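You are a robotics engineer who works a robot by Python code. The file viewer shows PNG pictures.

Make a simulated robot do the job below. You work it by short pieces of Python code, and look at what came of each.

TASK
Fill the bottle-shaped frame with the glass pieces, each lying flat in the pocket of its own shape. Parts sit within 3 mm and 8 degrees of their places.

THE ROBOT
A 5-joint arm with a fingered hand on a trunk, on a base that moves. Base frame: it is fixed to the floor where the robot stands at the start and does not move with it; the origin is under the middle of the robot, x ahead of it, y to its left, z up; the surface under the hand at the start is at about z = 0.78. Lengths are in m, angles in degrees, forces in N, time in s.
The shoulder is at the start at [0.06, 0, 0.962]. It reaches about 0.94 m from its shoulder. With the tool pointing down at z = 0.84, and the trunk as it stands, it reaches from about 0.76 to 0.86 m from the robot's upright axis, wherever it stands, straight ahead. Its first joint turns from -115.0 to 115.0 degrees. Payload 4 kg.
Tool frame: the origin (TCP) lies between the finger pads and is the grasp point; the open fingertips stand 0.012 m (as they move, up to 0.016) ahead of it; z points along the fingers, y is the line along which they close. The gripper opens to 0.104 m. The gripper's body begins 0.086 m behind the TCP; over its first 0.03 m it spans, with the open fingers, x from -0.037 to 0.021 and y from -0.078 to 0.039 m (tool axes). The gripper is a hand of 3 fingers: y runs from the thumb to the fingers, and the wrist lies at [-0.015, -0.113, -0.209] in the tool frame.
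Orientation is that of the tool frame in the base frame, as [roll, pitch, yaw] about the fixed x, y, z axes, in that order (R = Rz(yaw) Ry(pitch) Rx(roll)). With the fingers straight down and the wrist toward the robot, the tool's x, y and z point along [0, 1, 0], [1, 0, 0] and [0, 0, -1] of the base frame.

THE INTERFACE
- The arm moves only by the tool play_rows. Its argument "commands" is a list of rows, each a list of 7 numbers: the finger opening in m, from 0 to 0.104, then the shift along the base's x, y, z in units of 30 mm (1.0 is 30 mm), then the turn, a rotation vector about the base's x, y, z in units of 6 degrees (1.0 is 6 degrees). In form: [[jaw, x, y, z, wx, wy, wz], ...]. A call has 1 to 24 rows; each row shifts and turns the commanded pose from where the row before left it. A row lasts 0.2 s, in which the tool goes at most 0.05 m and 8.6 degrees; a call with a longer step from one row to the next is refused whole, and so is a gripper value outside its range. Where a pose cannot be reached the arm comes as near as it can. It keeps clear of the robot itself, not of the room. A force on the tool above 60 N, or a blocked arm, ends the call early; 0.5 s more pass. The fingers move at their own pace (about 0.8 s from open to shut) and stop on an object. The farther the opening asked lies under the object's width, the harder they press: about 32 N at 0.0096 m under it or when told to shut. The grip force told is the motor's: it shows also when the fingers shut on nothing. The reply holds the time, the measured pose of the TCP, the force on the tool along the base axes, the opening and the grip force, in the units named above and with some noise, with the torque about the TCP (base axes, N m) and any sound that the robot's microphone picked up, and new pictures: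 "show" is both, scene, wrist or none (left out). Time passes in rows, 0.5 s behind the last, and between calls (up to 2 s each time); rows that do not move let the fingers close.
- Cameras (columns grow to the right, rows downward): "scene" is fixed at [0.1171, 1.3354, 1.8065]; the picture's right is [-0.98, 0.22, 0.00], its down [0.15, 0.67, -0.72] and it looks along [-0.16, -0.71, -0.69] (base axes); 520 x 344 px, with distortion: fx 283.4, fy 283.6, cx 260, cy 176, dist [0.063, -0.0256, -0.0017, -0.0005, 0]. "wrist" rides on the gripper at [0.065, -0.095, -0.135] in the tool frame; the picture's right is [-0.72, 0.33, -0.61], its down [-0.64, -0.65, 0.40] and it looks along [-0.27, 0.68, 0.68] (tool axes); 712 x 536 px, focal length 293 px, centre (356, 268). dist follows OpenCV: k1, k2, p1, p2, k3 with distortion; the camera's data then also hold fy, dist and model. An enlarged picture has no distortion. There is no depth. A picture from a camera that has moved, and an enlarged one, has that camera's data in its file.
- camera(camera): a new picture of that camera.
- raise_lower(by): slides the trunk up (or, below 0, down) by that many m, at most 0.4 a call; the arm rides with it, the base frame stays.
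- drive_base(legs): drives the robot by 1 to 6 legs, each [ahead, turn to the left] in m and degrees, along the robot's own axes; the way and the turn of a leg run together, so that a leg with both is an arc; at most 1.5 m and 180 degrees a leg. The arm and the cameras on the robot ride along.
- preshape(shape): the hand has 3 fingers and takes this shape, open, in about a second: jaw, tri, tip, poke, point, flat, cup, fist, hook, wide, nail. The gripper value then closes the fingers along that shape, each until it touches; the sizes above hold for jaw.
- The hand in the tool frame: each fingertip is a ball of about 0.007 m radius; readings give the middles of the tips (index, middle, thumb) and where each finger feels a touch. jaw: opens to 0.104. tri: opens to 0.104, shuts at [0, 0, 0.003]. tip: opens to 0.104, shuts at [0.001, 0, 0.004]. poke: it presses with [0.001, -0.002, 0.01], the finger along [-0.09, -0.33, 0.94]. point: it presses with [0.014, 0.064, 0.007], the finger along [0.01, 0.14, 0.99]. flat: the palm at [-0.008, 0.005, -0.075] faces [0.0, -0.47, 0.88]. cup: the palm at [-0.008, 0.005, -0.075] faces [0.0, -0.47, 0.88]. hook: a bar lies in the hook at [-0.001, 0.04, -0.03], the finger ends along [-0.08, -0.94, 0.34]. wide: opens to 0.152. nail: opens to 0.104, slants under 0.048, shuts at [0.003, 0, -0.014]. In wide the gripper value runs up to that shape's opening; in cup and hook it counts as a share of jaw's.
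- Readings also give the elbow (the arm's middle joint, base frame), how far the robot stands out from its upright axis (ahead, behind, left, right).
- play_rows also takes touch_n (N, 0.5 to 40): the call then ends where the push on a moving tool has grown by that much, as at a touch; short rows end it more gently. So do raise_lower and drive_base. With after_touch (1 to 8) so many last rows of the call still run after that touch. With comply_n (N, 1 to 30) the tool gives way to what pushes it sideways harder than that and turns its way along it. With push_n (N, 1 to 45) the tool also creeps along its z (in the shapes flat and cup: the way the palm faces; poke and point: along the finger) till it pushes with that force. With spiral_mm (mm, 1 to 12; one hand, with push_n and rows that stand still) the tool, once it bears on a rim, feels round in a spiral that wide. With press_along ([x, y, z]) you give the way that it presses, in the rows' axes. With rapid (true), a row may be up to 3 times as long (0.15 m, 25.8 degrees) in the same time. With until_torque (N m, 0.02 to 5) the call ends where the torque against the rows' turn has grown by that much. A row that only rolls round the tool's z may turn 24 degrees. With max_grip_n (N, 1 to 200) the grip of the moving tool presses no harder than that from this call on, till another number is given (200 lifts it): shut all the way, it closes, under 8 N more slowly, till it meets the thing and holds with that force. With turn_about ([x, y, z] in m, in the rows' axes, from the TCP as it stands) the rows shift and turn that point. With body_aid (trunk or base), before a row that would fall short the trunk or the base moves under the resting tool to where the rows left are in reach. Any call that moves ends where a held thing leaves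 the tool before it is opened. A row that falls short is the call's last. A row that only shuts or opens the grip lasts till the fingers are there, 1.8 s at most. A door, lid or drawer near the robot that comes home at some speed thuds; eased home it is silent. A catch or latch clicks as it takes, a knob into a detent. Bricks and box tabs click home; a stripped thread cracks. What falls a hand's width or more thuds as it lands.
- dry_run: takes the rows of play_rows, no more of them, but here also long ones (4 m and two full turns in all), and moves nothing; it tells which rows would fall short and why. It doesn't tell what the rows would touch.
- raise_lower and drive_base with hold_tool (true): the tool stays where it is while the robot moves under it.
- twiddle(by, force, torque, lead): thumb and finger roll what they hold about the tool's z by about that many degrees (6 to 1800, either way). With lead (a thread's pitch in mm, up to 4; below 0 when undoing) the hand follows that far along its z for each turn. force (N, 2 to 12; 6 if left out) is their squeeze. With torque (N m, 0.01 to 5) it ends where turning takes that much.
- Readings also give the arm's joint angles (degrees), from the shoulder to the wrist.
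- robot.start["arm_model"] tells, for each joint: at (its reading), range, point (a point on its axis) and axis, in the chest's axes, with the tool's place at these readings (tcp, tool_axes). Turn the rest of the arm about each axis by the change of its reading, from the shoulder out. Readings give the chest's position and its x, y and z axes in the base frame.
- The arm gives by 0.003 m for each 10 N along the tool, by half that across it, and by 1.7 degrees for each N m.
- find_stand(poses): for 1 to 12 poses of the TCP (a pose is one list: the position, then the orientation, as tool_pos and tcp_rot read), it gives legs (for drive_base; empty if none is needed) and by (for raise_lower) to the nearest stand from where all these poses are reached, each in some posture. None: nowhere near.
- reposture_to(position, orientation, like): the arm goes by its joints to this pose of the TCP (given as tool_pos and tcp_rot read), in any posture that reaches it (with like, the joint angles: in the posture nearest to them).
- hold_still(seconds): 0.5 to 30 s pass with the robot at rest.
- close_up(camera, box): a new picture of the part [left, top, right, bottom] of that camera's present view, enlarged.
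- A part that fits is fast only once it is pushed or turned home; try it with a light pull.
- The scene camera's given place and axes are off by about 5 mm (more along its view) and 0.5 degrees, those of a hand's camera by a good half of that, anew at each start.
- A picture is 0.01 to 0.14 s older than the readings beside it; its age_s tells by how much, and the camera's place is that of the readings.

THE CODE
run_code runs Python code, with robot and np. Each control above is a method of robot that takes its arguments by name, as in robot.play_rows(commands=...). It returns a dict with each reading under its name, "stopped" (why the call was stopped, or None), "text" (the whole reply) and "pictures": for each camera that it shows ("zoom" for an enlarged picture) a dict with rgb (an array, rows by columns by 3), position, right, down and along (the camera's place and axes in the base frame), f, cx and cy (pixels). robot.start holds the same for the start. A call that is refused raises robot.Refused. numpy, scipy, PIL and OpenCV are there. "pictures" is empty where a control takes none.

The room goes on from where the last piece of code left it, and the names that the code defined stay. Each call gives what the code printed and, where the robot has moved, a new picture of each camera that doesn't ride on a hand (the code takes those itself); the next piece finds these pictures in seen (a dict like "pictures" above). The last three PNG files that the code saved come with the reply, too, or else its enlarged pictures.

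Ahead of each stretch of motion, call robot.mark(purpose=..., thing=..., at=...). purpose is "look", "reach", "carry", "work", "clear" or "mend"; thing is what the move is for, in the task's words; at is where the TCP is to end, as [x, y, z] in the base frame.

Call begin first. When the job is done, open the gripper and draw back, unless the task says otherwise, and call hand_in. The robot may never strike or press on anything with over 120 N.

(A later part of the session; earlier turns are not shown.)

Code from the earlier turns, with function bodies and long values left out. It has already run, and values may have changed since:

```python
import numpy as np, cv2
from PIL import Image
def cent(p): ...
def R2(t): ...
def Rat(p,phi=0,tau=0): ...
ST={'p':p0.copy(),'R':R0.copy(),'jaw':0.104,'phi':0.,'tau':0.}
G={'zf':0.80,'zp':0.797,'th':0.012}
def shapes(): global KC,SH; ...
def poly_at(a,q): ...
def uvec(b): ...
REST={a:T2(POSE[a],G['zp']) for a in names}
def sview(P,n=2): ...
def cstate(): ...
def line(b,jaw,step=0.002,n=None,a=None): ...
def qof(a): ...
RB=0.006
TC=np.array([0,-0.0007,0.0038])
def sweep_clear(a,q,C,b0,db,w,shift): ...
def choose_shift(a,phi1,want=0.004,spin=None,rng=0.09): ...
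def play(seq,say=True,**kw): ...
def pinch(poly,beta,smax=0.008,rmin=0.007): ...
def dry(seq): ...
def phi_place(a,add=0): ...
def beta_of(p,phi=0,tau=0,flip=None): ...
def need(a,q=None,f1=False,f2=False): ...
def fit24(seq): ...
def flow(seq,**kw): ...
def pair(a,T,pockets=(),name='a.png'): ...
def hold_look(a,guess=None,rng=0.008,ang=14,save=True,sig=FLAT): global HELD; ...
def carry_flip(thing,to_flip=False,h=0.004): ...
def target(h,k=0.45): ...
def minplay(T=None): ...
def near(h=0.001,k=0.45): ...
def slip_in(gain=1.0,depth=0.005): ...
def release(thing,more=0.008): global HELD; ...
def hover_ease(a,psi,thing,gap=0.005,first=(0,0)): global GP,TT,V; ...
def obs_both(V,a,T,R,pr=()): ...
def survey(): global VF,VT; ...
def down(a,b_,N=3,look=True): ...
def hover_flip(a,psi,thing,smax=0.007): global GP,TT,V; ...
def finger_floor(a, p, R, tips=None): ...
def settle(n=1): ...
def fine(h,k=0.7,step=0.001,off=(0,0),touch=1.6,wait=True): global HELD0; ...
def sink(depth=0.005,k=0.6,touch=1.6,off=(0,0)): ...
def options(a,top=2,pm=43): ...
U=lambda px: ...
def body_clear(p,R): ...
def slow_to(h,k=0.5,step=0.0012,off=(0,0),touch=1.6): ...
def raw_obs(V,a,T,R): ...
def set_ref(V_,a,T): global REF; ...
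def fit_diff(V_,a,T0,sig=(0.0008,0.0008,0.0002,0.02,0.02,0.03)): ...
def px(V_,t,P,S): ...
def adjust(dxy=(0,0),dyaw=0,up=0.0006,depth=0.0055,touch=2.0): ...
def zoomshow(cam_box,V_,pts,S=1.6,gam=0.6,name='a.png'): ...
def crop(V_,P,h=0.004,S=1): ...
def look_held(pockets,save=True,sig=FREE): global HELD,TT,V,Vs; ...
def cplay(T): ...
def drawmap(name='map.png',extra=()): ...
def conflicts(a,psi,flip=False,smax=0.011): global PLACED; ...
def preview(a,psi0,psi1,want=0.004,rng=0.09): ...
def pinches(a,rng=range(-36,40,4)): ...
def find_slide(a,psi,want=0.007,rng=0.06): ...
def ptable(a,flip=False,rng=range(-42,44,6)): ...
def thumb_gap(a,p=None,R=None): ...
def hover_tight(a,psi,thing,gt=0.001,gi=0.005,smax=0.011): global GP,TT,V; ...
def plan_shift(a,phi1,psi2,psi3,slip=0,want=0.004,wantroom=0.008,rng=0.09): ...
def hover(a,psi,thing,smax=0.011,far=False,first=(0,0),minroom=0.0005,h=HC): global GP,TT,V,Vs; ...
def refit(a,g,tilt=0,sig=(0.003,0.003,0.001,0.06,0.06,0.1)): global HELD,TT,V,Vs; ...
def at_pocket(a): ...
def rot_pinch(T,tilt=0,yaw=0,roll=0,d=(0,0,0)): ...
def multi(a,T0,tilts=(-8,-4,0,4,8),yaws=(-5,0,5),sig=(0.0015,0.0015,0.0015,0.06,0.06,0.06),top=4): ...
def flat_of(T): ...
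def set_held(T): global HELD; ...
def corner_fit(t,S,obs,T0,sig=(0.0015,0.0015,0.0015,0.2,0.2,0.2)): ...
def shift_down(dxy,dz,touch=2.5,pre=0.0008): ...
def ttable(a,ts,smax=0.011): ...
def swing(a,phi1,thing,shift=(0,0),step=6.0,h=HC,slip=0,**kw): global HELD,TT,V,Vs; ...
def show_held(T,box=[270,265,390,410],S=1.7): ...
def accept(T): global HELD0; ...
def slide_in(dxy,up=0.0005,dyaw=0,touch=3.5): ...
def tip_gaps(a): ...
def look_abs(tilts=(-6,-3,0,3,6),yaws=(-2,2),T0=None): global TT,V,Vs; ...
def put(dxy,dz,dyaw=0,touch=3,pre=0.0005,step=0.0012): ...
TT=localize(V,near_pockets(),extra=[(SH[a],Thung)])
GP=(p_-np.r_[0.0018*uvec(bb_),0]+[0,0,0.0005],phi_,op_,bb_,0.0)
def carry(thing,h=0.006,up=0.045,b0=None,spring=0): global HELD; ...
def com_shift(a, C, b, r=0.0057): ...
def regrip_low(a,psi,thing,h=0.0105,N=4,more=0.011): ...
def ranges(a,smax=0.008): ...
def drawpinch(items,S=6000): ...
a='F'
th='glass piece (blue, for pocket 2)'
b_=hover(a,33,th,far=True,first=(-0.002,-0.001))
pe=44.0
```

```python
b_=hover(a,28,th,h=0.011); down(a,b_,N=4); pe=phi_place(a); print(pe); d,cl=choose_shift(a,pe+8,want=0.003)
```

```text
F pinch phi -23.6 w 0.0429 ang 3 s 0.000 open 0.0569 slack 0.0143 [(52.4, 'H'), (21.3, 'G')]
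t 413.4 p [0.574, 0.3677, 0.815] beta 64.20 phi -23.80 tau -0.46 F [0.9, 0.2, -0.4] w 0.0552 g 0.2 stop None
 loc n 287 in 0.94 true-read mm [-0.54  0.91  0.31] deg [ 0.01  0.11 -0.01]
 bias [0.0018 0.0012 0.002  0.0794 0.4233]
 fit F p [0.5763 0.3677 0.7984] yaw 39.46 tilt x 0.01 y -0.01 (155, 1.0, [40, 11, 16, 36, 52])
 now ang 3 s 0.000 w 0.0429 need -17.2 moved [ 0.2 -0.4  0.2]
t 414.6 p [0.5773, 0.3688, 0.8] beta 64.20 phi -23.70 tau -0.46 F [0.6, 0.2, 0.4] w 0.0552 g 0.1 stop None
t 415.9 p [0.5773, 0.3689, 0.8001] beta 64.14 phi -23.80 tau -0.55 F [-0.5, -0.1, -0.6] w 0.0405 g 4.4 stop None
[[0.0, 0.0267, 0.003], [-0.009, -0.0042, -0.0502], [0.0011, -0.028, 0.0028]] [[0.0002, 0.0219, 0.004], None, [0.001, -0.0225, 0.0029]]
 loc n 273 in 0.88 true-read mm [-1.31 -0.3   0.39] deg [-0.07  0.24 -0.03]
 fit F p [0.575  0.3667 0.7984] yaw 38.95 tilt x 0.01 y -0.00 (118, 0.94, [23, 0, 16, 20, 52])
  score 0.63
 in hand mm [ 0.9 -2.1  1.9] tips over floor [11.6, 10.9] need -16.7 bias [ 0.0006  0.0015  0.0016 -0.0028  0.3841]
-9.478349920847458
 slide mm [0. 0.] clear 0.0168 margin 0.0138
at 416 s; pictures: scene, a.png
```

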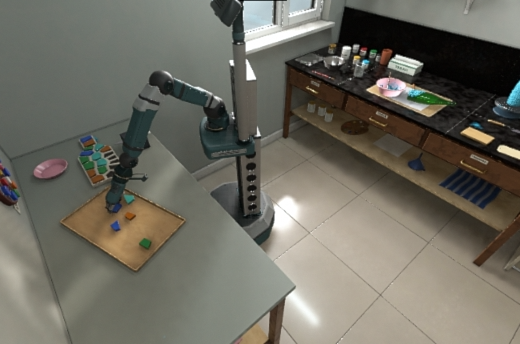

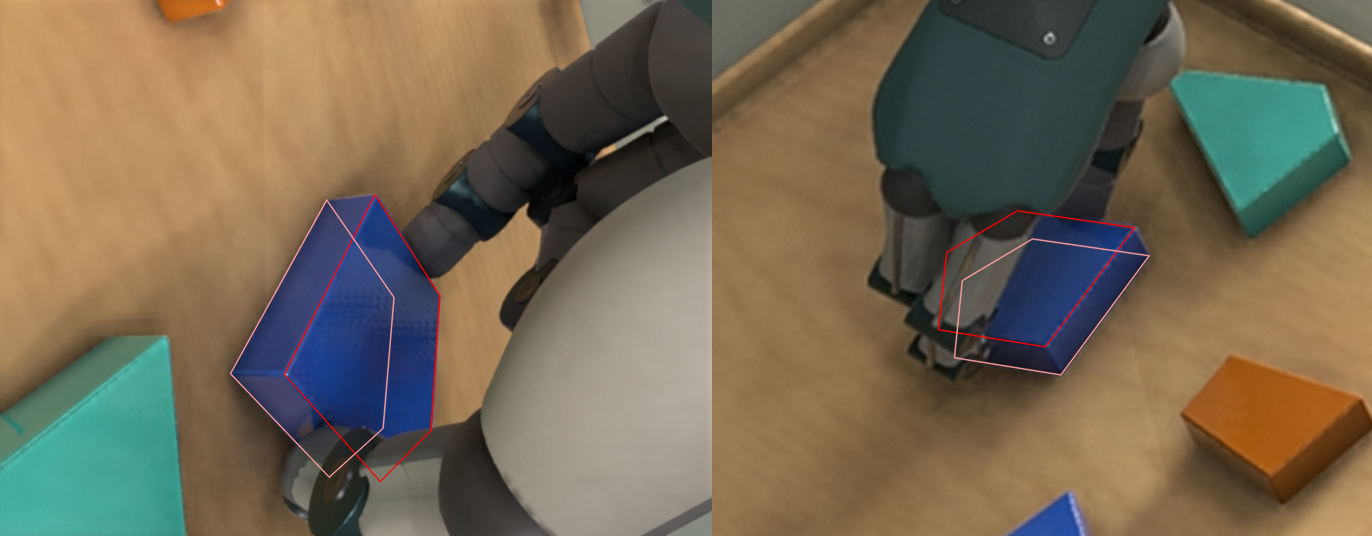

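```python
swing(a,pe+7,th,np.zeros(2),dz=-0.0009); print(phi_place(a)); at_pocket(a)
```

```text
t 418.0 p [0.5778, 0.3683, 0.7999] beta 37.70 phi -2.60 tau -0.00 F [0.3, 0.2, 0.4] w 0.0405 g 3.7 stop None
[[0.0, 0.0267, 0.003], [-0.0085, -0.0029, -0.0549], [0.0011, -0.028, 0.0028]] [[0.0001, 0.0221, 0.004], None, [-0.0002, -0.0222, 0.0028]]
 loc n 299 in 0.83 true-read mm [-0.83  0.31  0.61] deg [0.07 0.1  0.06]
 fit p [0.5743 0.3681 0.7991] yaw 14.09 tilt x 0.30 y -0.00 (124, 0.9, [24, 11, 32, 18, 27]) [112, 112, 112, 112] turned -24.9 of -26.4
 in hand mm [ 1.3 -2.4  1.4] tips over floor [11.1, 11.3] bottom [0.8 0.7 0.7 0.8 0.9] need 8.3
-8.464901872010326
at pocket [ 0.624   0.1336  0.8148 -8.334   0.2182] [ 0.2  3.6  4.5  3.1 -0. ] [(3.6, 'A'), (3.8, 'frame')]
at 418 s; pictures: scene, a.png
```

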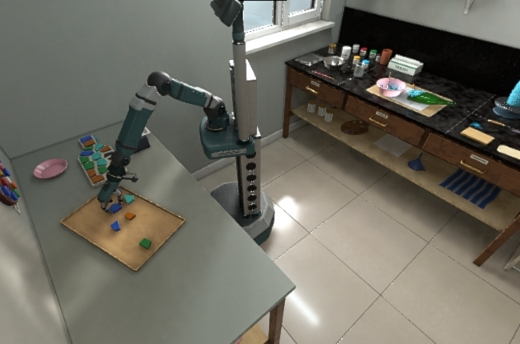

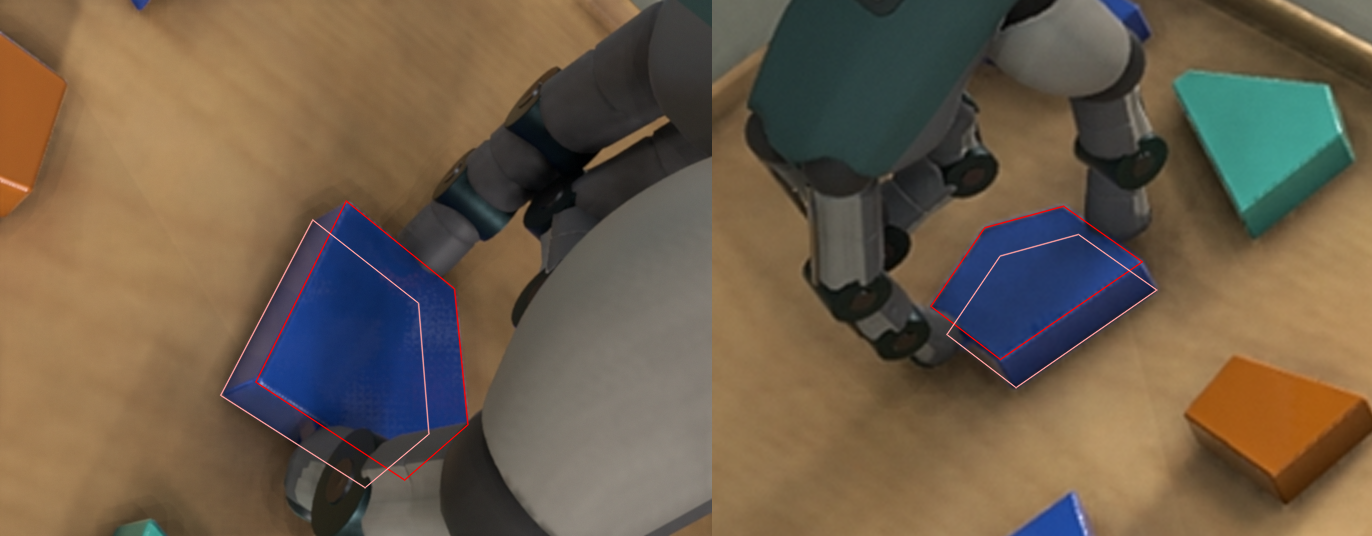

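```python
T=carry(th,h=0.006,spring=4,b0=[0.0003,0.0024,0.0012,0.2,0.4])
```

```text
at pocket phi -8.4 tau 0.2 tilt 1.7 {'box': 0.129, 'wall': 0.42, 'floor': 0.028} [(2.2, 'A'), (2.3, 'frame')]
t 420.7 p [0.6235, 0.1346, 0.8203] beta 23.71 phi -8.30 tau 0.59 F [-0.2, -0.3, -0.4] w 0.0401 g 3.6 stop None
 settled by [-0.2  0.   0.4] [[0.0, 0.0267, 0.003], [-0.0085, -0.0029, -0.0549], [0.0012, -0.0278, 0.003]] [[0.0002, 0.0217, 0.0045], None, [0.0012, -0.0215, 0.0034]]
 loc n 328 in 0.94 true-read mm [ 0.37 -1.21 -0.07] deg [ 0.06 -0.08 -0.04]
160 6 -2 (202, 0.79, [17, 7, 23, 24, 88])
 err mm [-0.52  0.75] yaw -1.17 play [ 0.6  1.6  1.7  0.7 -0.5] bottom over rim [8.1 6.4 5.9 6.3 7.8]
158 3 -2 (202, 0.78, [17, 6, 23, 25, 87])
 err mm [-0.53  0.74] yaw -1.20 play [ 0.6  1.6  1.7  0.7 -0.5] bottom over rim [8.1 6.5 5.9 6.4 7.8]
157 -3 -2 (201, 0.78, [20, 3, 18, 29, 87])
 err mm [-0.57  0.71] yaw -1.36 play [ 0.5  1.5  1.7  0.8 -0.5] bottom over rim [8.2 6.7 6.1 6.4 7.7]
 moved in hand mm [ 0.3 -0.1 -0.9] deg [0.3 4.2 1.1]
 flat: err mm [-0.61  0.89] yaw -1.17 play [ 0.6  1.6  1.7  0.7 -0.5] bottom over rim [5.9 5.9 5.9 5.9 5.9]
 corners (play to its two walls, height): [([-0.5, 1.3], 8.1), ([0.6, 2.0], 6.4), ([1.6, 2.3], 5.9), ([1.4, 1.7], 6.3), ([0.4, 0.7], 7.8)]
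 ref [(4, np.float64(-0.0), 29), (2, np.float64(0.0), 26), (3, np.float64(0.0), 30), (4, np.float64(-0.01195472007580531), 41), (0, np.float64(-0.01195472007580531), 12)]
 bias [ 8.000e-04  2.200e-03 -1.000e-04  9.920e-02  1.195e-01] fingers may sink [(9.4, 'A'), (9.6, 'frame')]
at 421 s; pictures: scene, b.png, a.png
```

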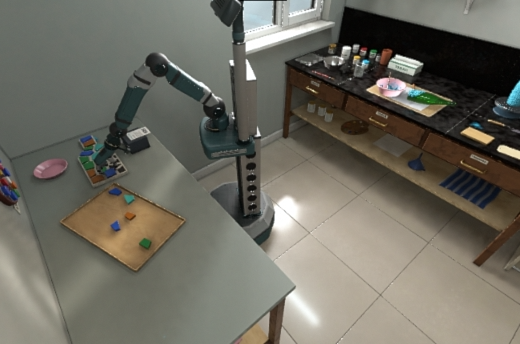

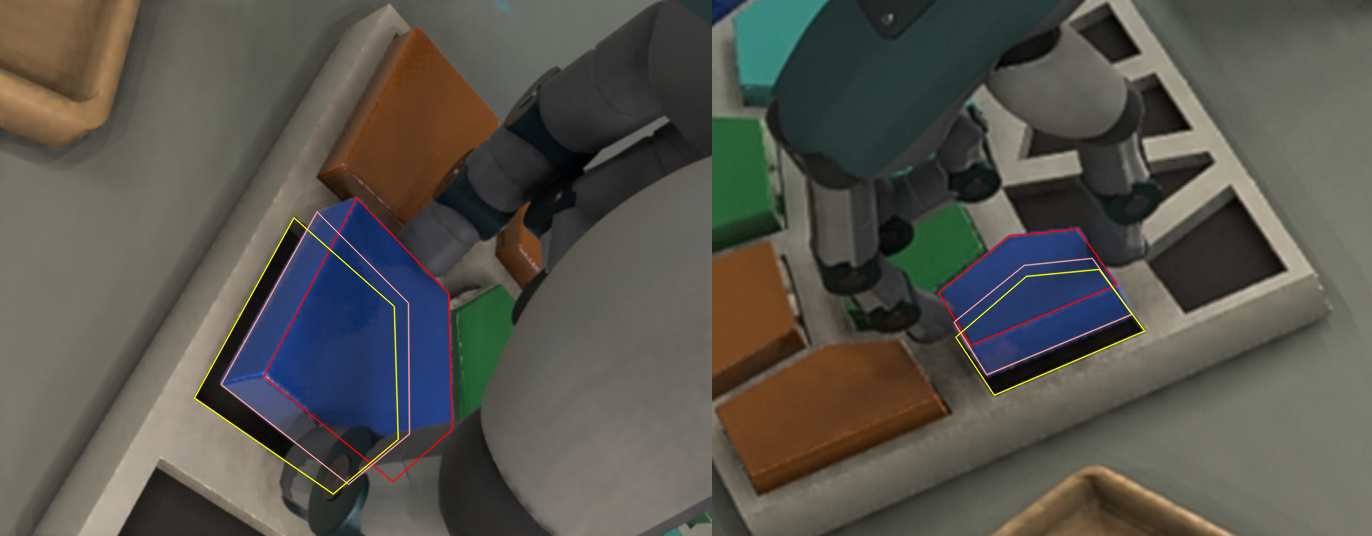

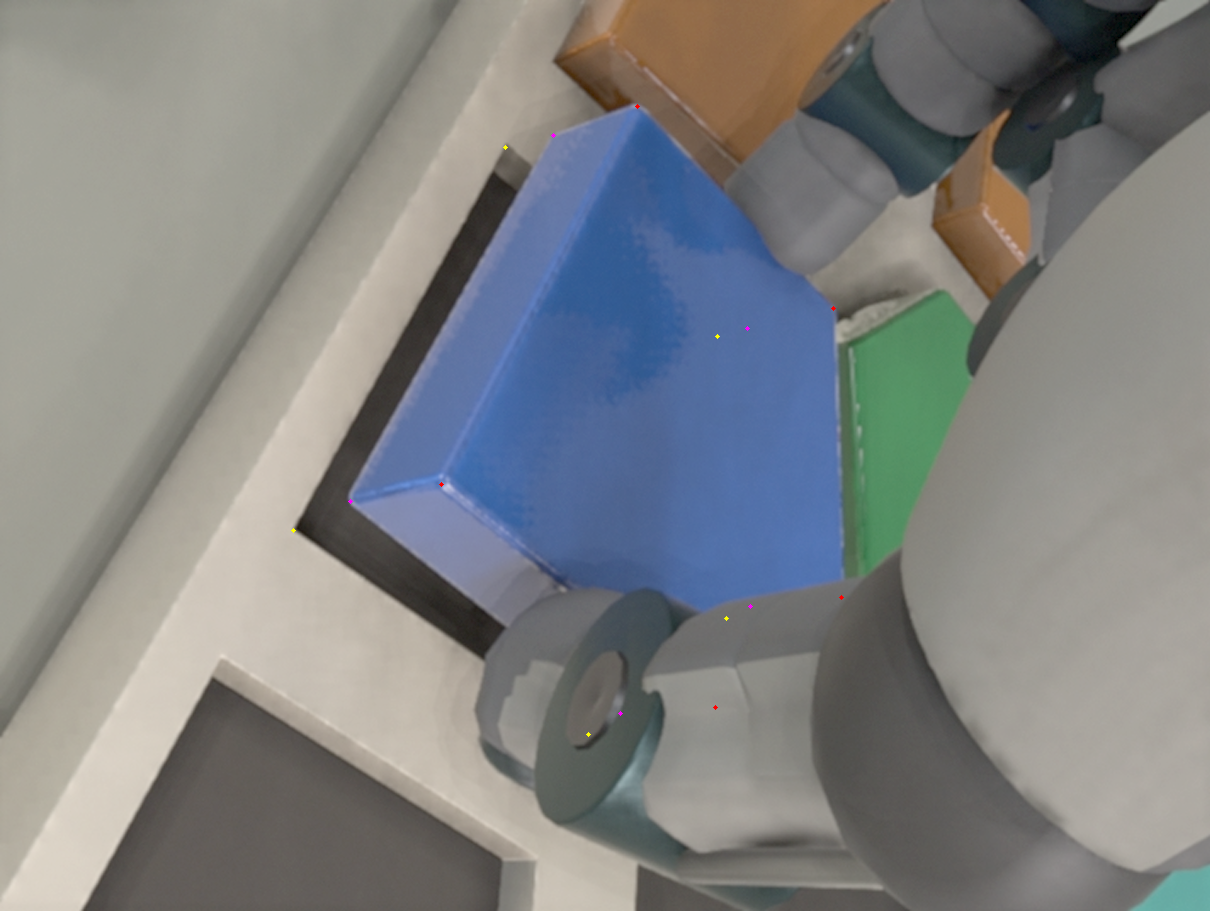

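```python
T=put([0.0005,-0.0007],0.0042,1.2,touch=2.5)
```

```text
t 423.0 p [0.6236, 0.1338, 0.815] beta 24.92 phi -9.10 tau 0.49 F [-0.3, -0.5, -1.4] w 0.0401 g 4.1 stop None
[[-0.0007, 0.022, 0.0043], None, [0.0003, -0.0226, 0.0036]]
 settled by [0. 0. 0.] [[0.0, 0.0267, 0.003], [-0.0085, -0.0029, -0.0549], [0.0012, -0.0278, 0.003]] [[0.0003, 0.0213, 0.0042], None, [0.0018, -0.0225, 0.0033]]
 loc n 323 in 0.95 true-read mm [ 0.91 -0.33 -0.23] deg [-0.08 -0.12 -0.03]
 edges (no., z, n, mm since pick): [(4, np.float64(-0.0), 10, -0.02), (2, np.float64(0.0), 16, -0.03), (3, np.float64(0.0), 18, -0.06), (4, np.float64(-0.01195472007580531), 26, 0.57), (0, np.float64(-0.01195472007580531), 7, 0.12)] in 0.81
 since pick: mm [ 0.35 -0.13  0.04] deg [-0.6 -0.5  0.6]
 err mm [0.28 0.84] yaw -0.40 play [1.6 1.9 1.2 0.2 0.2] bottom over rim [1.3 0.6 0.5 1.  1.6]
 flat: err mm [0.27 0.91] yaw -0.40 play [1.6 1.9 1.2 0.2 0.1] bottom over rim [0.5 0.5 0.5 0.5 0.5]
 corners (play to its two walls, height): [([0.2, 1.8], 1.3), ([1.6, 2.0], 0.6), ([1.4, 1.9], 0.5), ([0.4, 1.2], 1.0), ([0.2, 0.5], 1.6)]
 bias [0.0004 0.0016 0.0016 0.129  0.2032] fingers may sink [(3.3, 'A'), (3.6, 'frame')] [-0.08, 0.21, -0.5]
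at 424 s; pictures: scene, a.png
```

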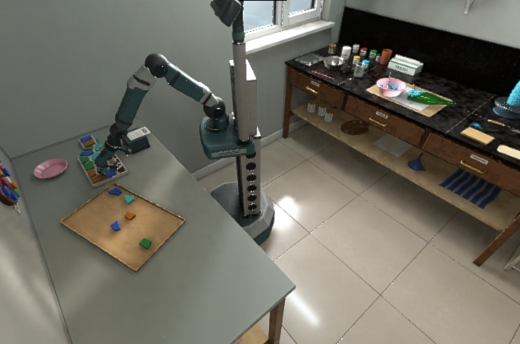

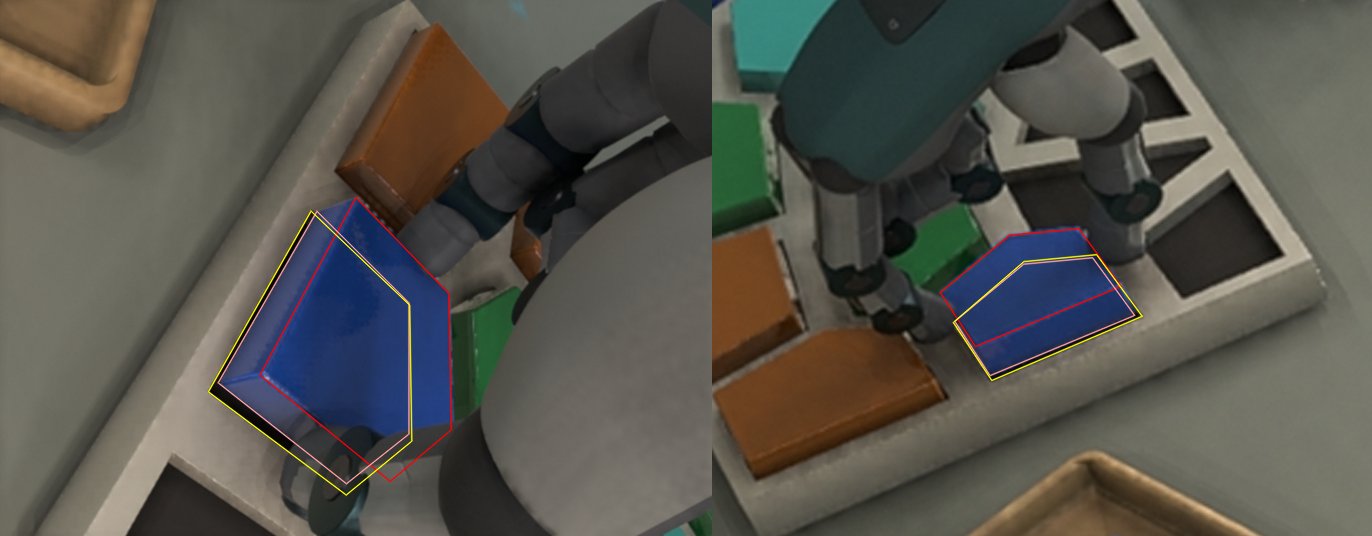

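```python
T=put([-0.0001,-0.0004],0.0038,0.0,touch=2.5,step=0.001,pre=0.0002)
```

```text
t 425.4 p [0.6233, 0.134, 0.8111] beta 24.94 phi -9.10 tau 0.39 F [-0.3, -0.8, 1.0] w 0.0401 g 4.3 stop None
[[0.0005, 0.023, 0.0055], None, [0.0011, -0.0223, 0.0025]]
 settled by [-0.1  0.   0. ] [[0.0, 0.0267, 0.003], [-0.0085, -0.0029, -0.0549], [0.0003, -0.0279, 0.0033]] [[0.0016, 0.0233, 0.0057], None, [0.0007, -0.0223, 0.0031]]
 loc n 308 in 0.92 true-read mm [ 1.16 -0.15  0.02] deg [-0.08 -0.08 -0.03]
 edges (no., z, n, mm since pick): [(4, np.float64(-0.0), 18, -1.01), (2, np.float64(0.0), 16, -0.39), (3, np.float64(0.0), 18, 0.51)] in 0.88
 since pick: mm [-0.33 -0.05 -0.11] deg [-0.4  2.7  0.2]
 err mm [0.24 1.11] yaw -0.03 play [ 1.8  2.4  1.7  0.3 -0.1] bottom over rim [-0.9 -3.6 -4.3 -3.1 -0.7]
 flat: err mm [0.12 1.4 ] yaw -0.03 play [ 1.8  2.4  1.7  0.2 -0.2] bottom over rim [-4.3 -4.3 -4.3 -4.3 -4.3]
 corners (play to its two walls, height): [([-0.1, 1.8], -0.9), ([1.8, 2.4], -3.6), ([1.7, 2.4], -4.3), ([0.3, 1.7], -3.1), ([-0.1, 0.3], -0.7)]
 bias [0.0004 0.0008 0.0014 0.0903 0.2608] fingers may sink [(-0.3, 'A'), (-0.2, 'frame')] [0.86, -0.99, 0.61]
at 426 s; pictures: scene, a.png
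```

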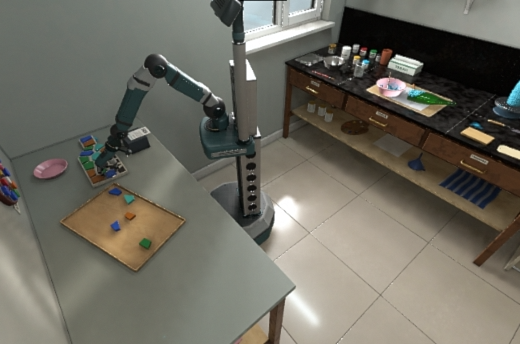

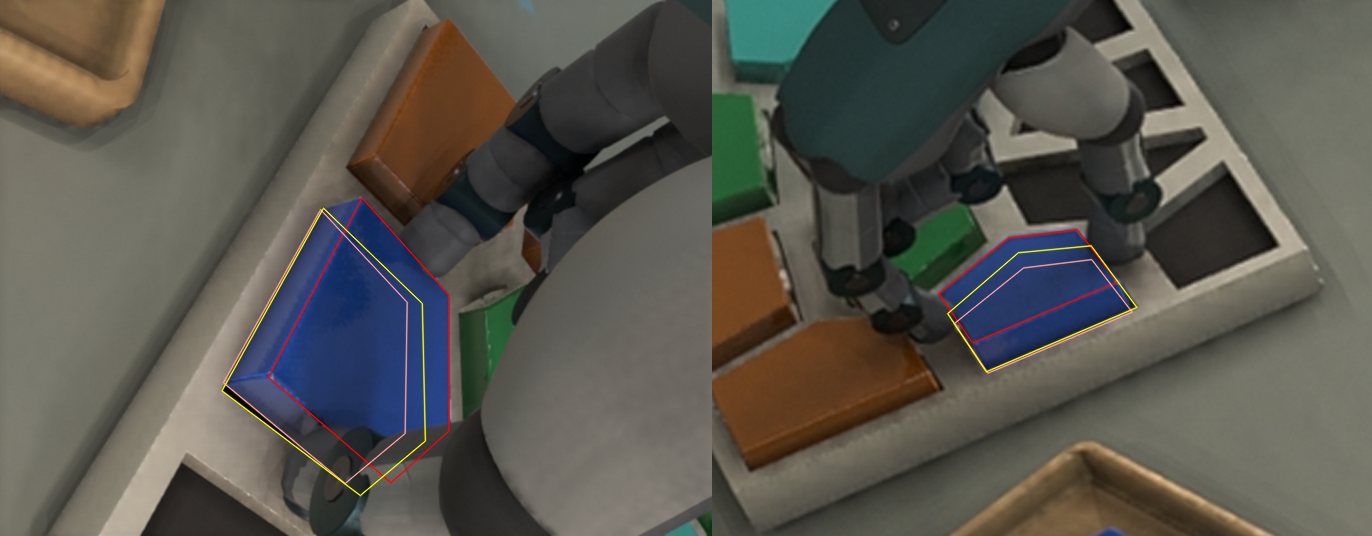

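```python
T=slide_in([0.0,-0.0013],up=0.0)
```

```text
t 426.6 p [0.6245, 0.1331, 0.8117] beta 25.02 phi -9.30 tau 0.49 F [0.0, 0.1, 0.7] w 0.0401 g 3.7 stop None
[[0.0011, 0.024, 0.0058], None, [0.0017, -0.0222, 0.003]]
 settled by [0. 0. 0.] [[0.0, 0.0267, 0.003], [-0.0085, -0.0029, -0.0549], [0.0003, -0.0279, 0.0033]] [[0.001, 0.0228, 0.0062], None, [0.0014, -0.0221, 0.0026]]
 loc n 305 in 0.94 true-read mm [ 0.34 -0.94 -0.73] deg [ 0.01 -0.07 -0.16]
 edges (no., z, n, mm since pick): [(4, np.float64(-0.0), 18, 0.29), (2, np.float64(0.0), 16, -0.02), (3, np.float64(0.0), 18, -0.07)] in 0.77
 since pick: mm [ 0.19 -0.08  0.15] deg [-0.1 -0.7  1.2]
 err mm [ 0.69 -0.67] yaw -1.10 play [ 1.   0.2 -0.2  0.3  1.4] bottom over rim [-2.5 -3.1 -3.2 -3.  -2.5]
 flat: err mm [ 0.67 -0.62] yaw -1.10 play [ 1.   0.2 -0.2  0.3  1.4] bottom over rim [-3.2 -3.2 -3.2 -3.2 -3.2]
 corners (play to its two walls, height): [([1.4, 1.7], -2.5), ([0.6, 1.0], -3.1), ([0.2, 0.4], -3.2), ([-0.2, 0.9], -3.0), ([0.3, 2.3], -2.5)]
 bias [-1.000e-04  1.300e-03  1.600e-03  1.091e-01  1.915e-01] fingers may sink [(-0.4, 'A'), (-0.3, 'frame')] [-0.17, 0.28, 0.41]
at 427 s; pictures: scene, a.png
```

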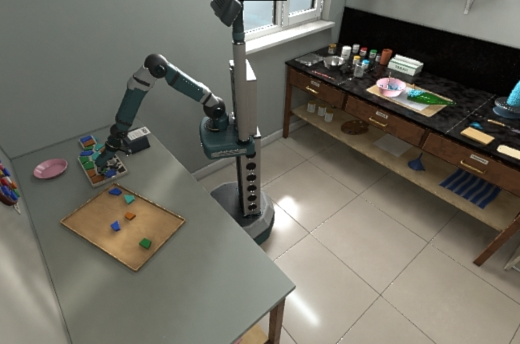

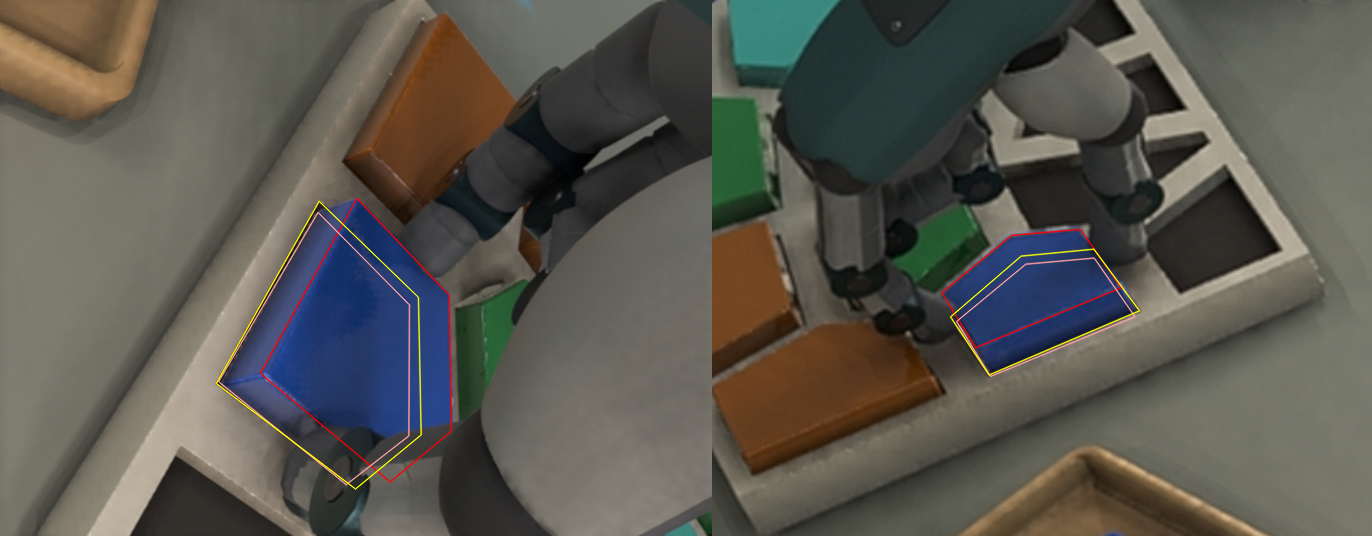

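```python
release(th,more=0.0055); survey(); print(need('G')); pinches('G',range(-36,24,4)); print(conflicts('G',17),conflicts('G',11)); pinches('C',range(6,46,4))
```

```text
t 427.9 p [0.6244, 0.1328, 0.8118] beta 25.02 phi -9.30 tau 0.49 F [-1.1, -0.3, 1.1] w 0.0426 g 0.0 stop None
[[0.0031, 0.0335, 0.0084], None, None]
 loc n 328 in 0.94 true-read mm [ 0.31 -0.91 -0.7 ] deg [ 0.01 -0.06 -0.19]
 seat F None d mm [ 0.  -0.3] yaw 0.2 top over rim [7.  7.8 8.2 8.2 7.4] (134, 0.89, [19, 9, 28, 16, 47])
 seat F 225 d mm [ 0.2 -0.1] yaw -0.6 top over rim [7.5 8.3 8.4 7.9 7.2] (129, 0.88, [17, 7, 28, 17, 44])
no edges O
survey: doubtful [('O', 'placed', 0.0, None), ('E', 'placed', 1.2, (22, 0.91, [13, 7, 0, 0, 0]))] frame edges 384 median off mm 0.16
-82.56621997812711
-36 ang 28 s -3 corner 7 w 39 [(33.0, 'C'), (1.6, 'rim')] 
-32 ang 24 s -1 corner 8 w 37 [(37.2, 'C'), (1.9, 'rim')] 
-28 ang 20 s 0 corner 9 w 36 [(40.2, 'C'), (1.5, 'rim')] 
-24 ang 15 s 0 corner 10 w 35 [(42.1, 'C'), (0.7, 'rim')] 
-20 ang 11 s 0 corner 8 w 35 [(43.8, 'rim'), (-0.1, 'rim')] 
-16 ang 7 s 1 corner 7 w 34 [(45.1, 'rim'), (-0.5, 'rim')] 
-12 ang 6 s 4 corner 8 w 34 [(47.1, 'rim'), (0.1, 'rim')] 
-8 ang 10 s 6 corner 8 w 34 [(48.7, 'rim'), (0.2, 'rim')] 
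-4 ang 15 s 8 corner 8 w 34 [(50.3, 'rim'), (0.3, 'rim')] 
0 ang 19 s 10 corner 8 w 35 [(51.9, 'rim'), (0.4, 'rim')] 
4 ang 24 s 11 corner 7 w 36 [(53.0, 'I'), (-0.1, 'rim')] 
8 ang 27 s -6 corner 7 w 30 [(46.5, 'rim'), (-1.4, 'rim')] 
12 ang 23 s -4 corner 7 w 31 [(48.0, 'rim'), (-1.5, 'rim')] 
16 ang 27 s -2 corner 7 w 33 [(49.5, 'rim'), (-1.6, 'rim')] 
20 ang 32 s -1 corner 8 w 35 [(50.6, 'rim'), (-1.4, 'rim')] 
('psi 17 ang 1 s 1 w 56', [], {'box': 0.079, 'wall': 0.389, 'floor': 0.028}) ('psi 11 ang 7 s -4 w 56', [], {'box': 0.077, 'wall': 0.378, 'floor': 0.029})
6 ang 29 s 0 corner 15 w 34 [(35.9, 'rim'), (0.9, 'rim')] 
10 ang 25 s 0 corner 17 w 33 [(38.1, 'rim'), (0.9, 'rim')] 
14 ang 21 s 0 corner 19 w 32 [(40.3, 'rim'), (0.8, 'rim')] 
18 ang 16 s 0 corner 18 w 31 [(42.3, 'rim'), (0.7, 'rim')] 
22 ang 12 s 0 corner 16 w 31 [(44.3, 'rim'), (0.5, 'rim')] 
26 ang 8 s 0 corner 14 w 31 [(46.2, 'rim'), (0.4, 'rim')] 
30 ang 13 s 0 corner 13 w 31 [(47.2, 'G'), (0.2, 'rim')] 
34 ang 17 s 0 corner 11 w 32 [(45.3, 'G'), (-0.1, 'rim')] 
38 ang 22 s 0 corner 9 w 32 [(43.2, 'G'), (-0.4, 'rim')] 
42 ang 26 s 0 corner 7 w 33 [(41.2, 'G'), (-0.7, 'rim')]
at 428 s; pictures: scene, a.png
```

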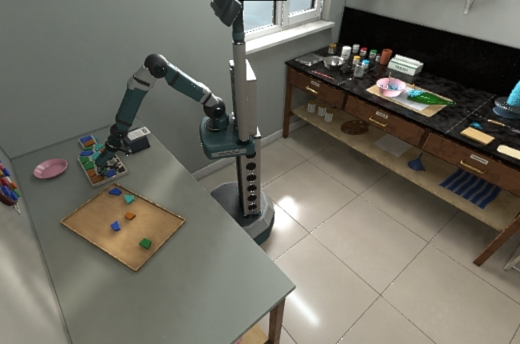

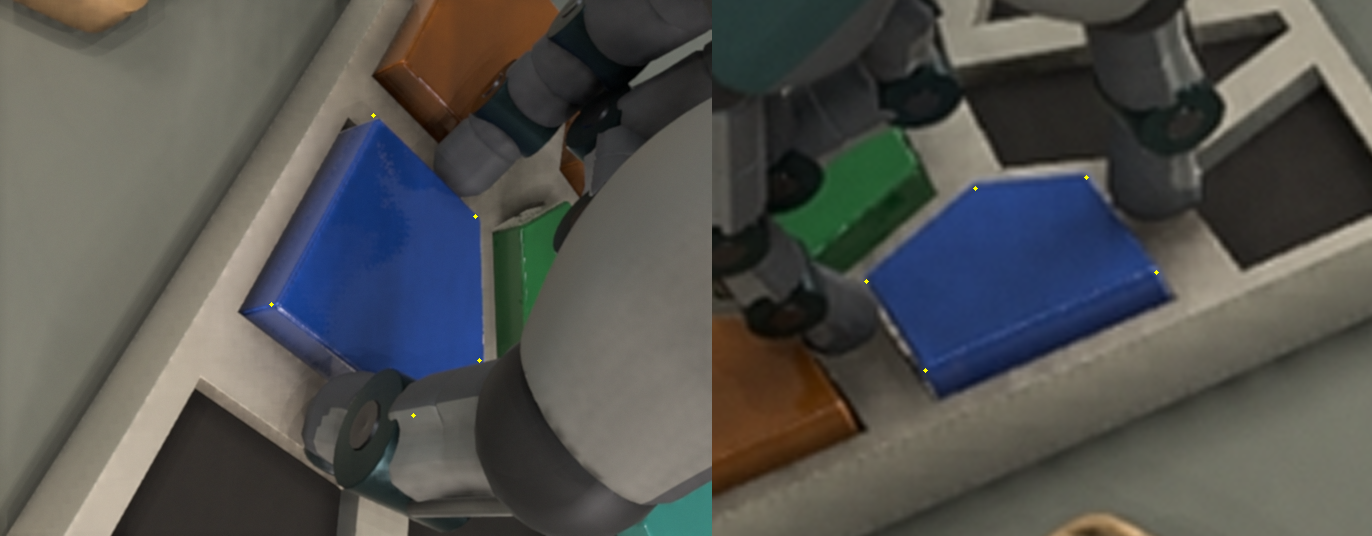

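```python
a='G'; th='glass piece (teal, for pocket 6)'
b_=hover_tight(a,12,th,gt=-0.0003,gi=0.008); tip_gaps(a); Vs=sview(TT[0]); pair(a,REST[a]); print(ST['r']['fingertips'],[(TT[0]+TT[1]@np.array(t))[2]-G['floor'] for t in ST['r']['fingertips']])
```

```text
G phi -9.2 w 0.0315 ang 23 s -0.004 [(56.0, 'rim'), (-1.2, 'rim')]
t 430.5 p [0.5243, 0.3235, 0.8126] beta 46.23 phi -9.30 tau -0.20 F [0.2, 0.0, 0.3] w 0.0404 g 0.0 stop None
 settled by [ 0.  -0.1  0. ] [[-0.0002, 0.0272, 0.0036], [-0.009, -0.0043, -0.0479], [-0.0007, -0.0275, 0.003]] None
 loc n 269 in 0.84 true-read mm [-0.08 -0.14  0.21] deg [ 0.04 -0.04  0.1 ]
 bias [3.000e-04 2.000e-04 4.000e-04 8.210e-02 2.507e-01]
 fit G p [0.5197 0.3237 0.7985] yaw 110.05 tilt x -0.00 y -0.00 (156, 0.96, [26, 2, 70, 39, 13])
 piece moved [-0.3  0.2  0.1]
 thumb centre to piece, to rim, index centre to piece [ 7.4 10.1 15.5]
['index: piece 15.5, rim 64.8', 'thumb: piece 7.4, rim 10.1']
[[-0.0002, 0.0272, 0.0036], [-0.009, -0.0043, -0.0479], [-0.0007, -0.0275, 0.003]] [np.float64(0.023055606128182027), np.float64(0.07516242829174857), np.float64(0.023489121822258485)]
at 431 s; pictures: scene, a.png
```

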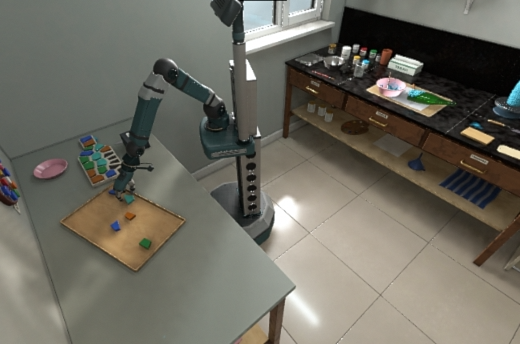

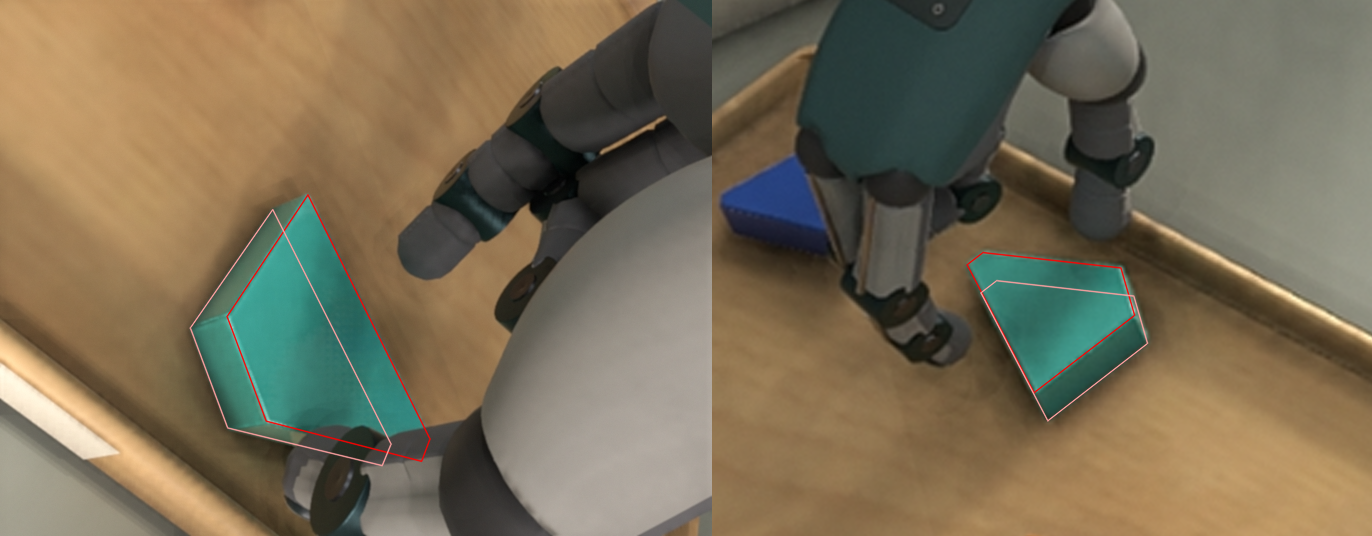

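```python
p_,phi_,op_,bb_,_=GP; u=uvec(bb_); c0=cstate()
c1=c0.copy(); c1[:2]+=0.0009*u; c1[2]-=0.0075; c2=c1.copy(); c2[2]-=0.0060
r=play(line(c1,op_,0.003)+line(c1,0.033,n=1,a=c1)+line(c2,0.033,0.002,a=c1),touch_n=4); print(r['fingertips'],r.get('touch'))
if not r['stopped']:
    r=play(line(c2,0.0,n=1),max_grip_n=3); print(r['fingertips'],r.get('touch')); hold_look(a); pe=47.0; d=plan_shift(a,pe,43,8,slip=7,wantroom=0.008)
```

```text
t 433.4 p [0.5249, 0.3234, 0.7993] beta 46.23 phi -9.30 tau -0.20 F [0.5, -0.4, -1.0] w 0.0354 g 0.0 stop None
[[0.0001, 0.0247, 0.0038], [-0.009, -0.0042, -0.0467], [-0.0005, -0.0254, 0.0037]] None
t 434.5 p [0.5248, 0.3234, 0.7994] beta 46.23 phi -9.30 tau -0.20 F [0.2, -0.2, 0.0] w 0.0309 g 3.1 stop None
[[0.0005, 0.0214, 0.0029], [-0.0089, -0.0031, -0.0519], [-0.0001, -0.0218, 0.0025]] [[0.0021, 0.0156, 0.0035], None, [0.003, -0.0161, 0.0011]]
 loc n 213 in 0.97 true-read mm [ 0.2   0.62 -0.1 ] deg [-0.    0.01  0.05]
 fit G p [0.5222 0.3276 0.7984] yaw 109.60 tilt x -0.00 y -0.01 (154, 0.92, [25, 2, 63, 37, 14])
  score 0.74
 in hand mm [4.5 0.7 0.1] tips over floor [10.1, 10.4] need -82.0 bias [1.000e-04 1.000e-04 4.000e-04 7.580e-02 1.897e-01]
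 slide mm [10. 10.] (np.float64(0.0055), [(36.8, 'I'), (9.7, 'rim')], np.float64(0.0057), 'next ang 2', 'need then -30')
at 435 s; pictures: scene, a.png
```

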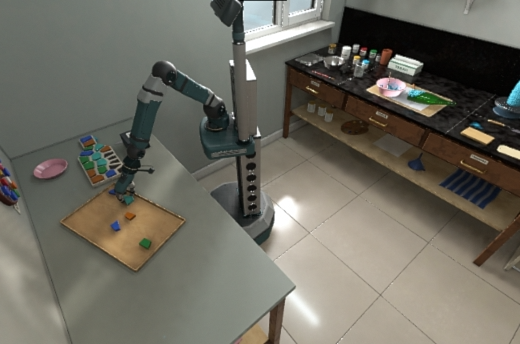

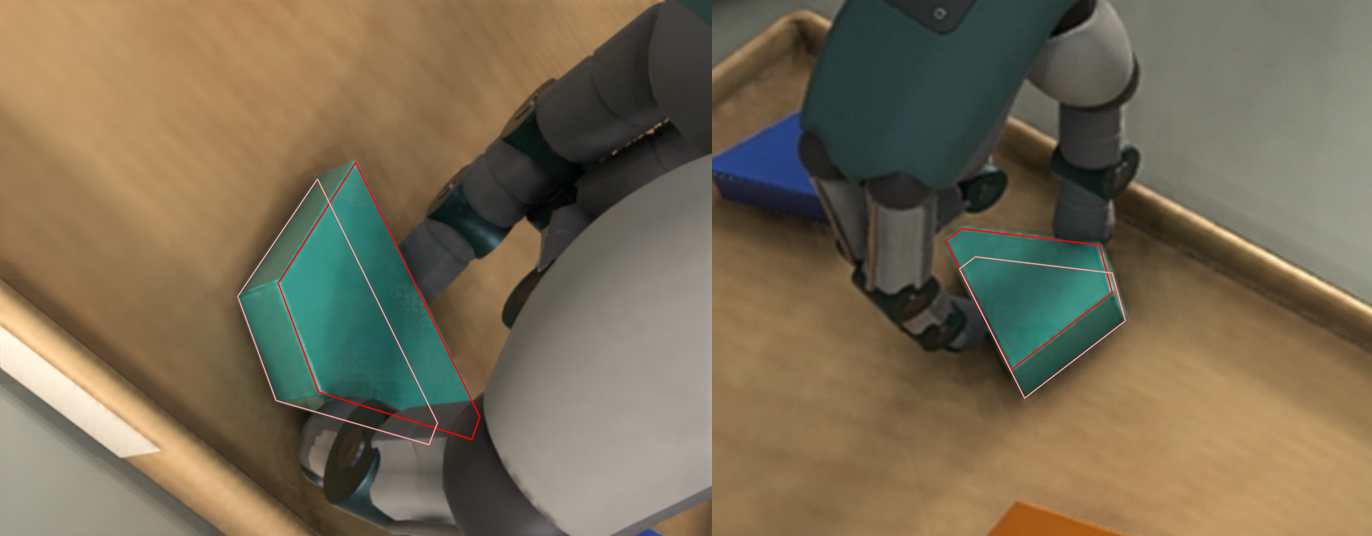

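```python
d=np.array([0.022,0.024]); tp,tR=TT; C=(tp+tR@TC)[:2]; b0=beta_of(tp,ST['phi']); print(sweep_clear(a,qof(a),C,b0,beta_of([*(C+d),0.8],47)-b0,0.033,d))
swing(a,47.0,th,d,slip=7,dz=-0.0006); pinches('G',range(36,46,2))
```

```text
0.008760771299056013
t 438.1 p [0.5467, 0.3426, 0.7962] beta -12.65 phi 46.80 tau 0.14 F [-0.2, -0.6, -0.6] w 0.0295 g 3.2 stop None
[[-0.0002, 0.0202, 0.0038], [-0.0088, -0.0024, -0.0534], [0.0005, -0.02, 0.0015]] [[0.0008, 0.0152, 0.0048], None, [0.0005, -0.015, 0.0051]]
 loc n 139 in 0.99 true-read mm [0.7  0.36 0.95] deg [-0.02  0.01  0.01]
 fit p [0.5497 0.3522 0.7988] yaw 53.01 tilt x 0.72 y 0.01 (139, 0.88, [5, 2, 64, 40, 11]) [122, 122, 122, 119] turned -56.6 of -58.9
 in hand mm [7.7 0.2 5.8] tips over floor [8.0, 10.2] bottom [0.6 0.1 0.1 0.7 0.8] need -24.9
36 ang 5 s -2 corner 2 w 56 [(40.1, 'I'), (27.8, 'rim')] []
38 ang 3 s -1 corner 3 w 56 [(38.0, 'I'), (27.9, 'rim')] []
40 ang 1 s 1 corner 2 w 56 [(34.9, 'I'), (27.6, 'rim')] []
42 ang 3 s 2 corner 3 w 56 [(32.8, 'I'), (27.7, 'rim')] []
44 ang 5 s 4 corner 3 w 56 [(29.8, 'I'), (27.3, 'rim')] []
at 438 s; pictures: scene, a.png
```

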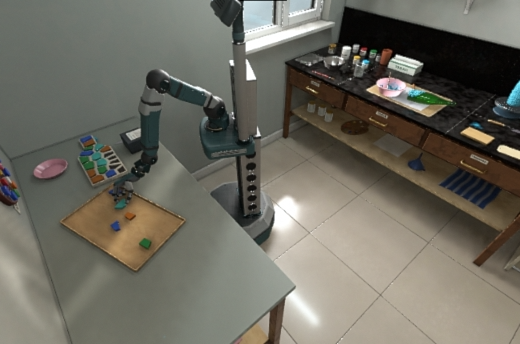

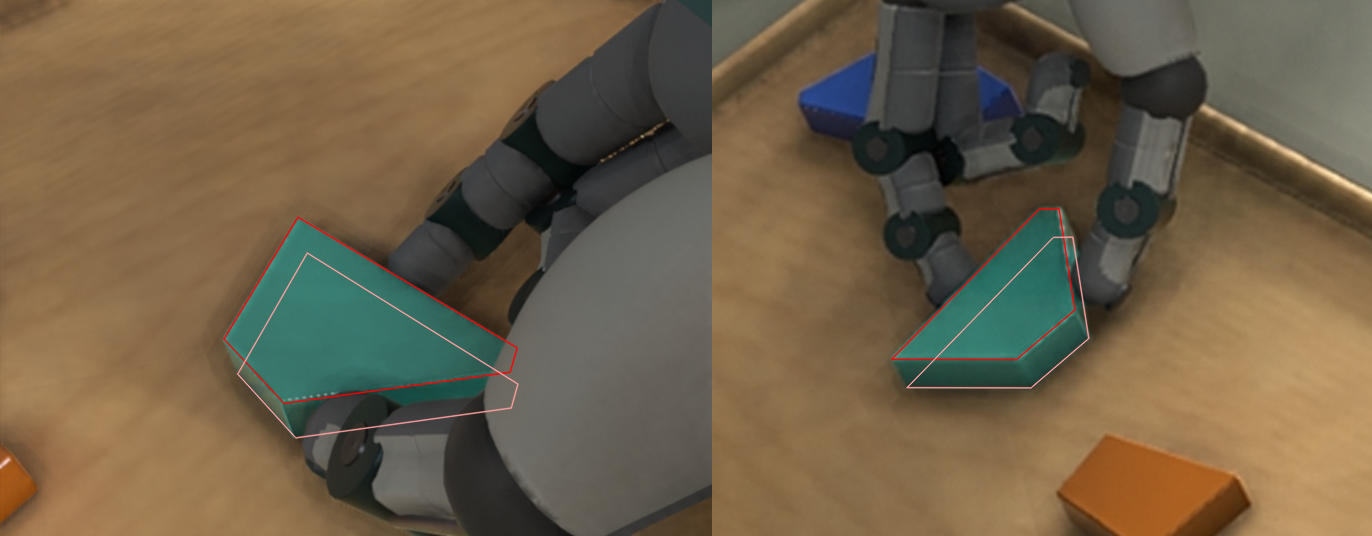

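```python
b_=hover(a,39,th,h=0.0102); tip_gaps(a)
p_,phi_,op_,bb_,_=GP; P=poly_at(a,qof(a)); tipc=(P[1]+P[2])/2; v=uvec(bb_+90); tt=(TT[0]+TT[1]@np.array(ST['r']['fingertips'][2]))[:2]
print('thumb off the tip face centre now mm',(tt-tipc)@v*1000,'planned',((p_+Rat(p_,phi_)@TC)[:2]-tipc)@v*1000,ST['r']['fingertips'])
```

```text
G pinch phi -37.6 w 0.0557 ang 2 s 0.000 open 0.0697 slack 0.0208 [(36.4, 'I'), (27.8, 'rim')]
t 443.5 p [0.5439, 0.3467, 0.816] beta 76.22 phi -37.60 tau -0.16 F [0.4, -0.1, -0.2] w 0.0675 g 0.1 stop None
 loc n 130 in 0.98 true-read mm [-0.2   0.38 -0.8 ] deg [ 0.19 -0.02 -0.07]
 bias [ 0.0024  0.0008  0.0009 -0.0275  0.3469]
 fit G p [0.5505 0.3521 0.7984] yaw 52.33 tilt x 0.01 y -0.01 (86, 0.93, [25, 2, 36, 16, 1])
 now ang 1 s 0.000 w 0.0557 need -24.3 moved [ 0.8 -0.2 -0.7]
['index: piece 13.7, I 44.4', 'thumb: piece 15.9, rim 31.3']
thumb off the tip face centre now mm 3.8125047676999264 planned -0.37320106620610327 [[-0.0006, 0.0422, 0.0038], [-0.0081, -0.0043, -0.0475], [0.0007, -0.0431, 0.0029]]
at 444 s; pictures: scene, a.png
```

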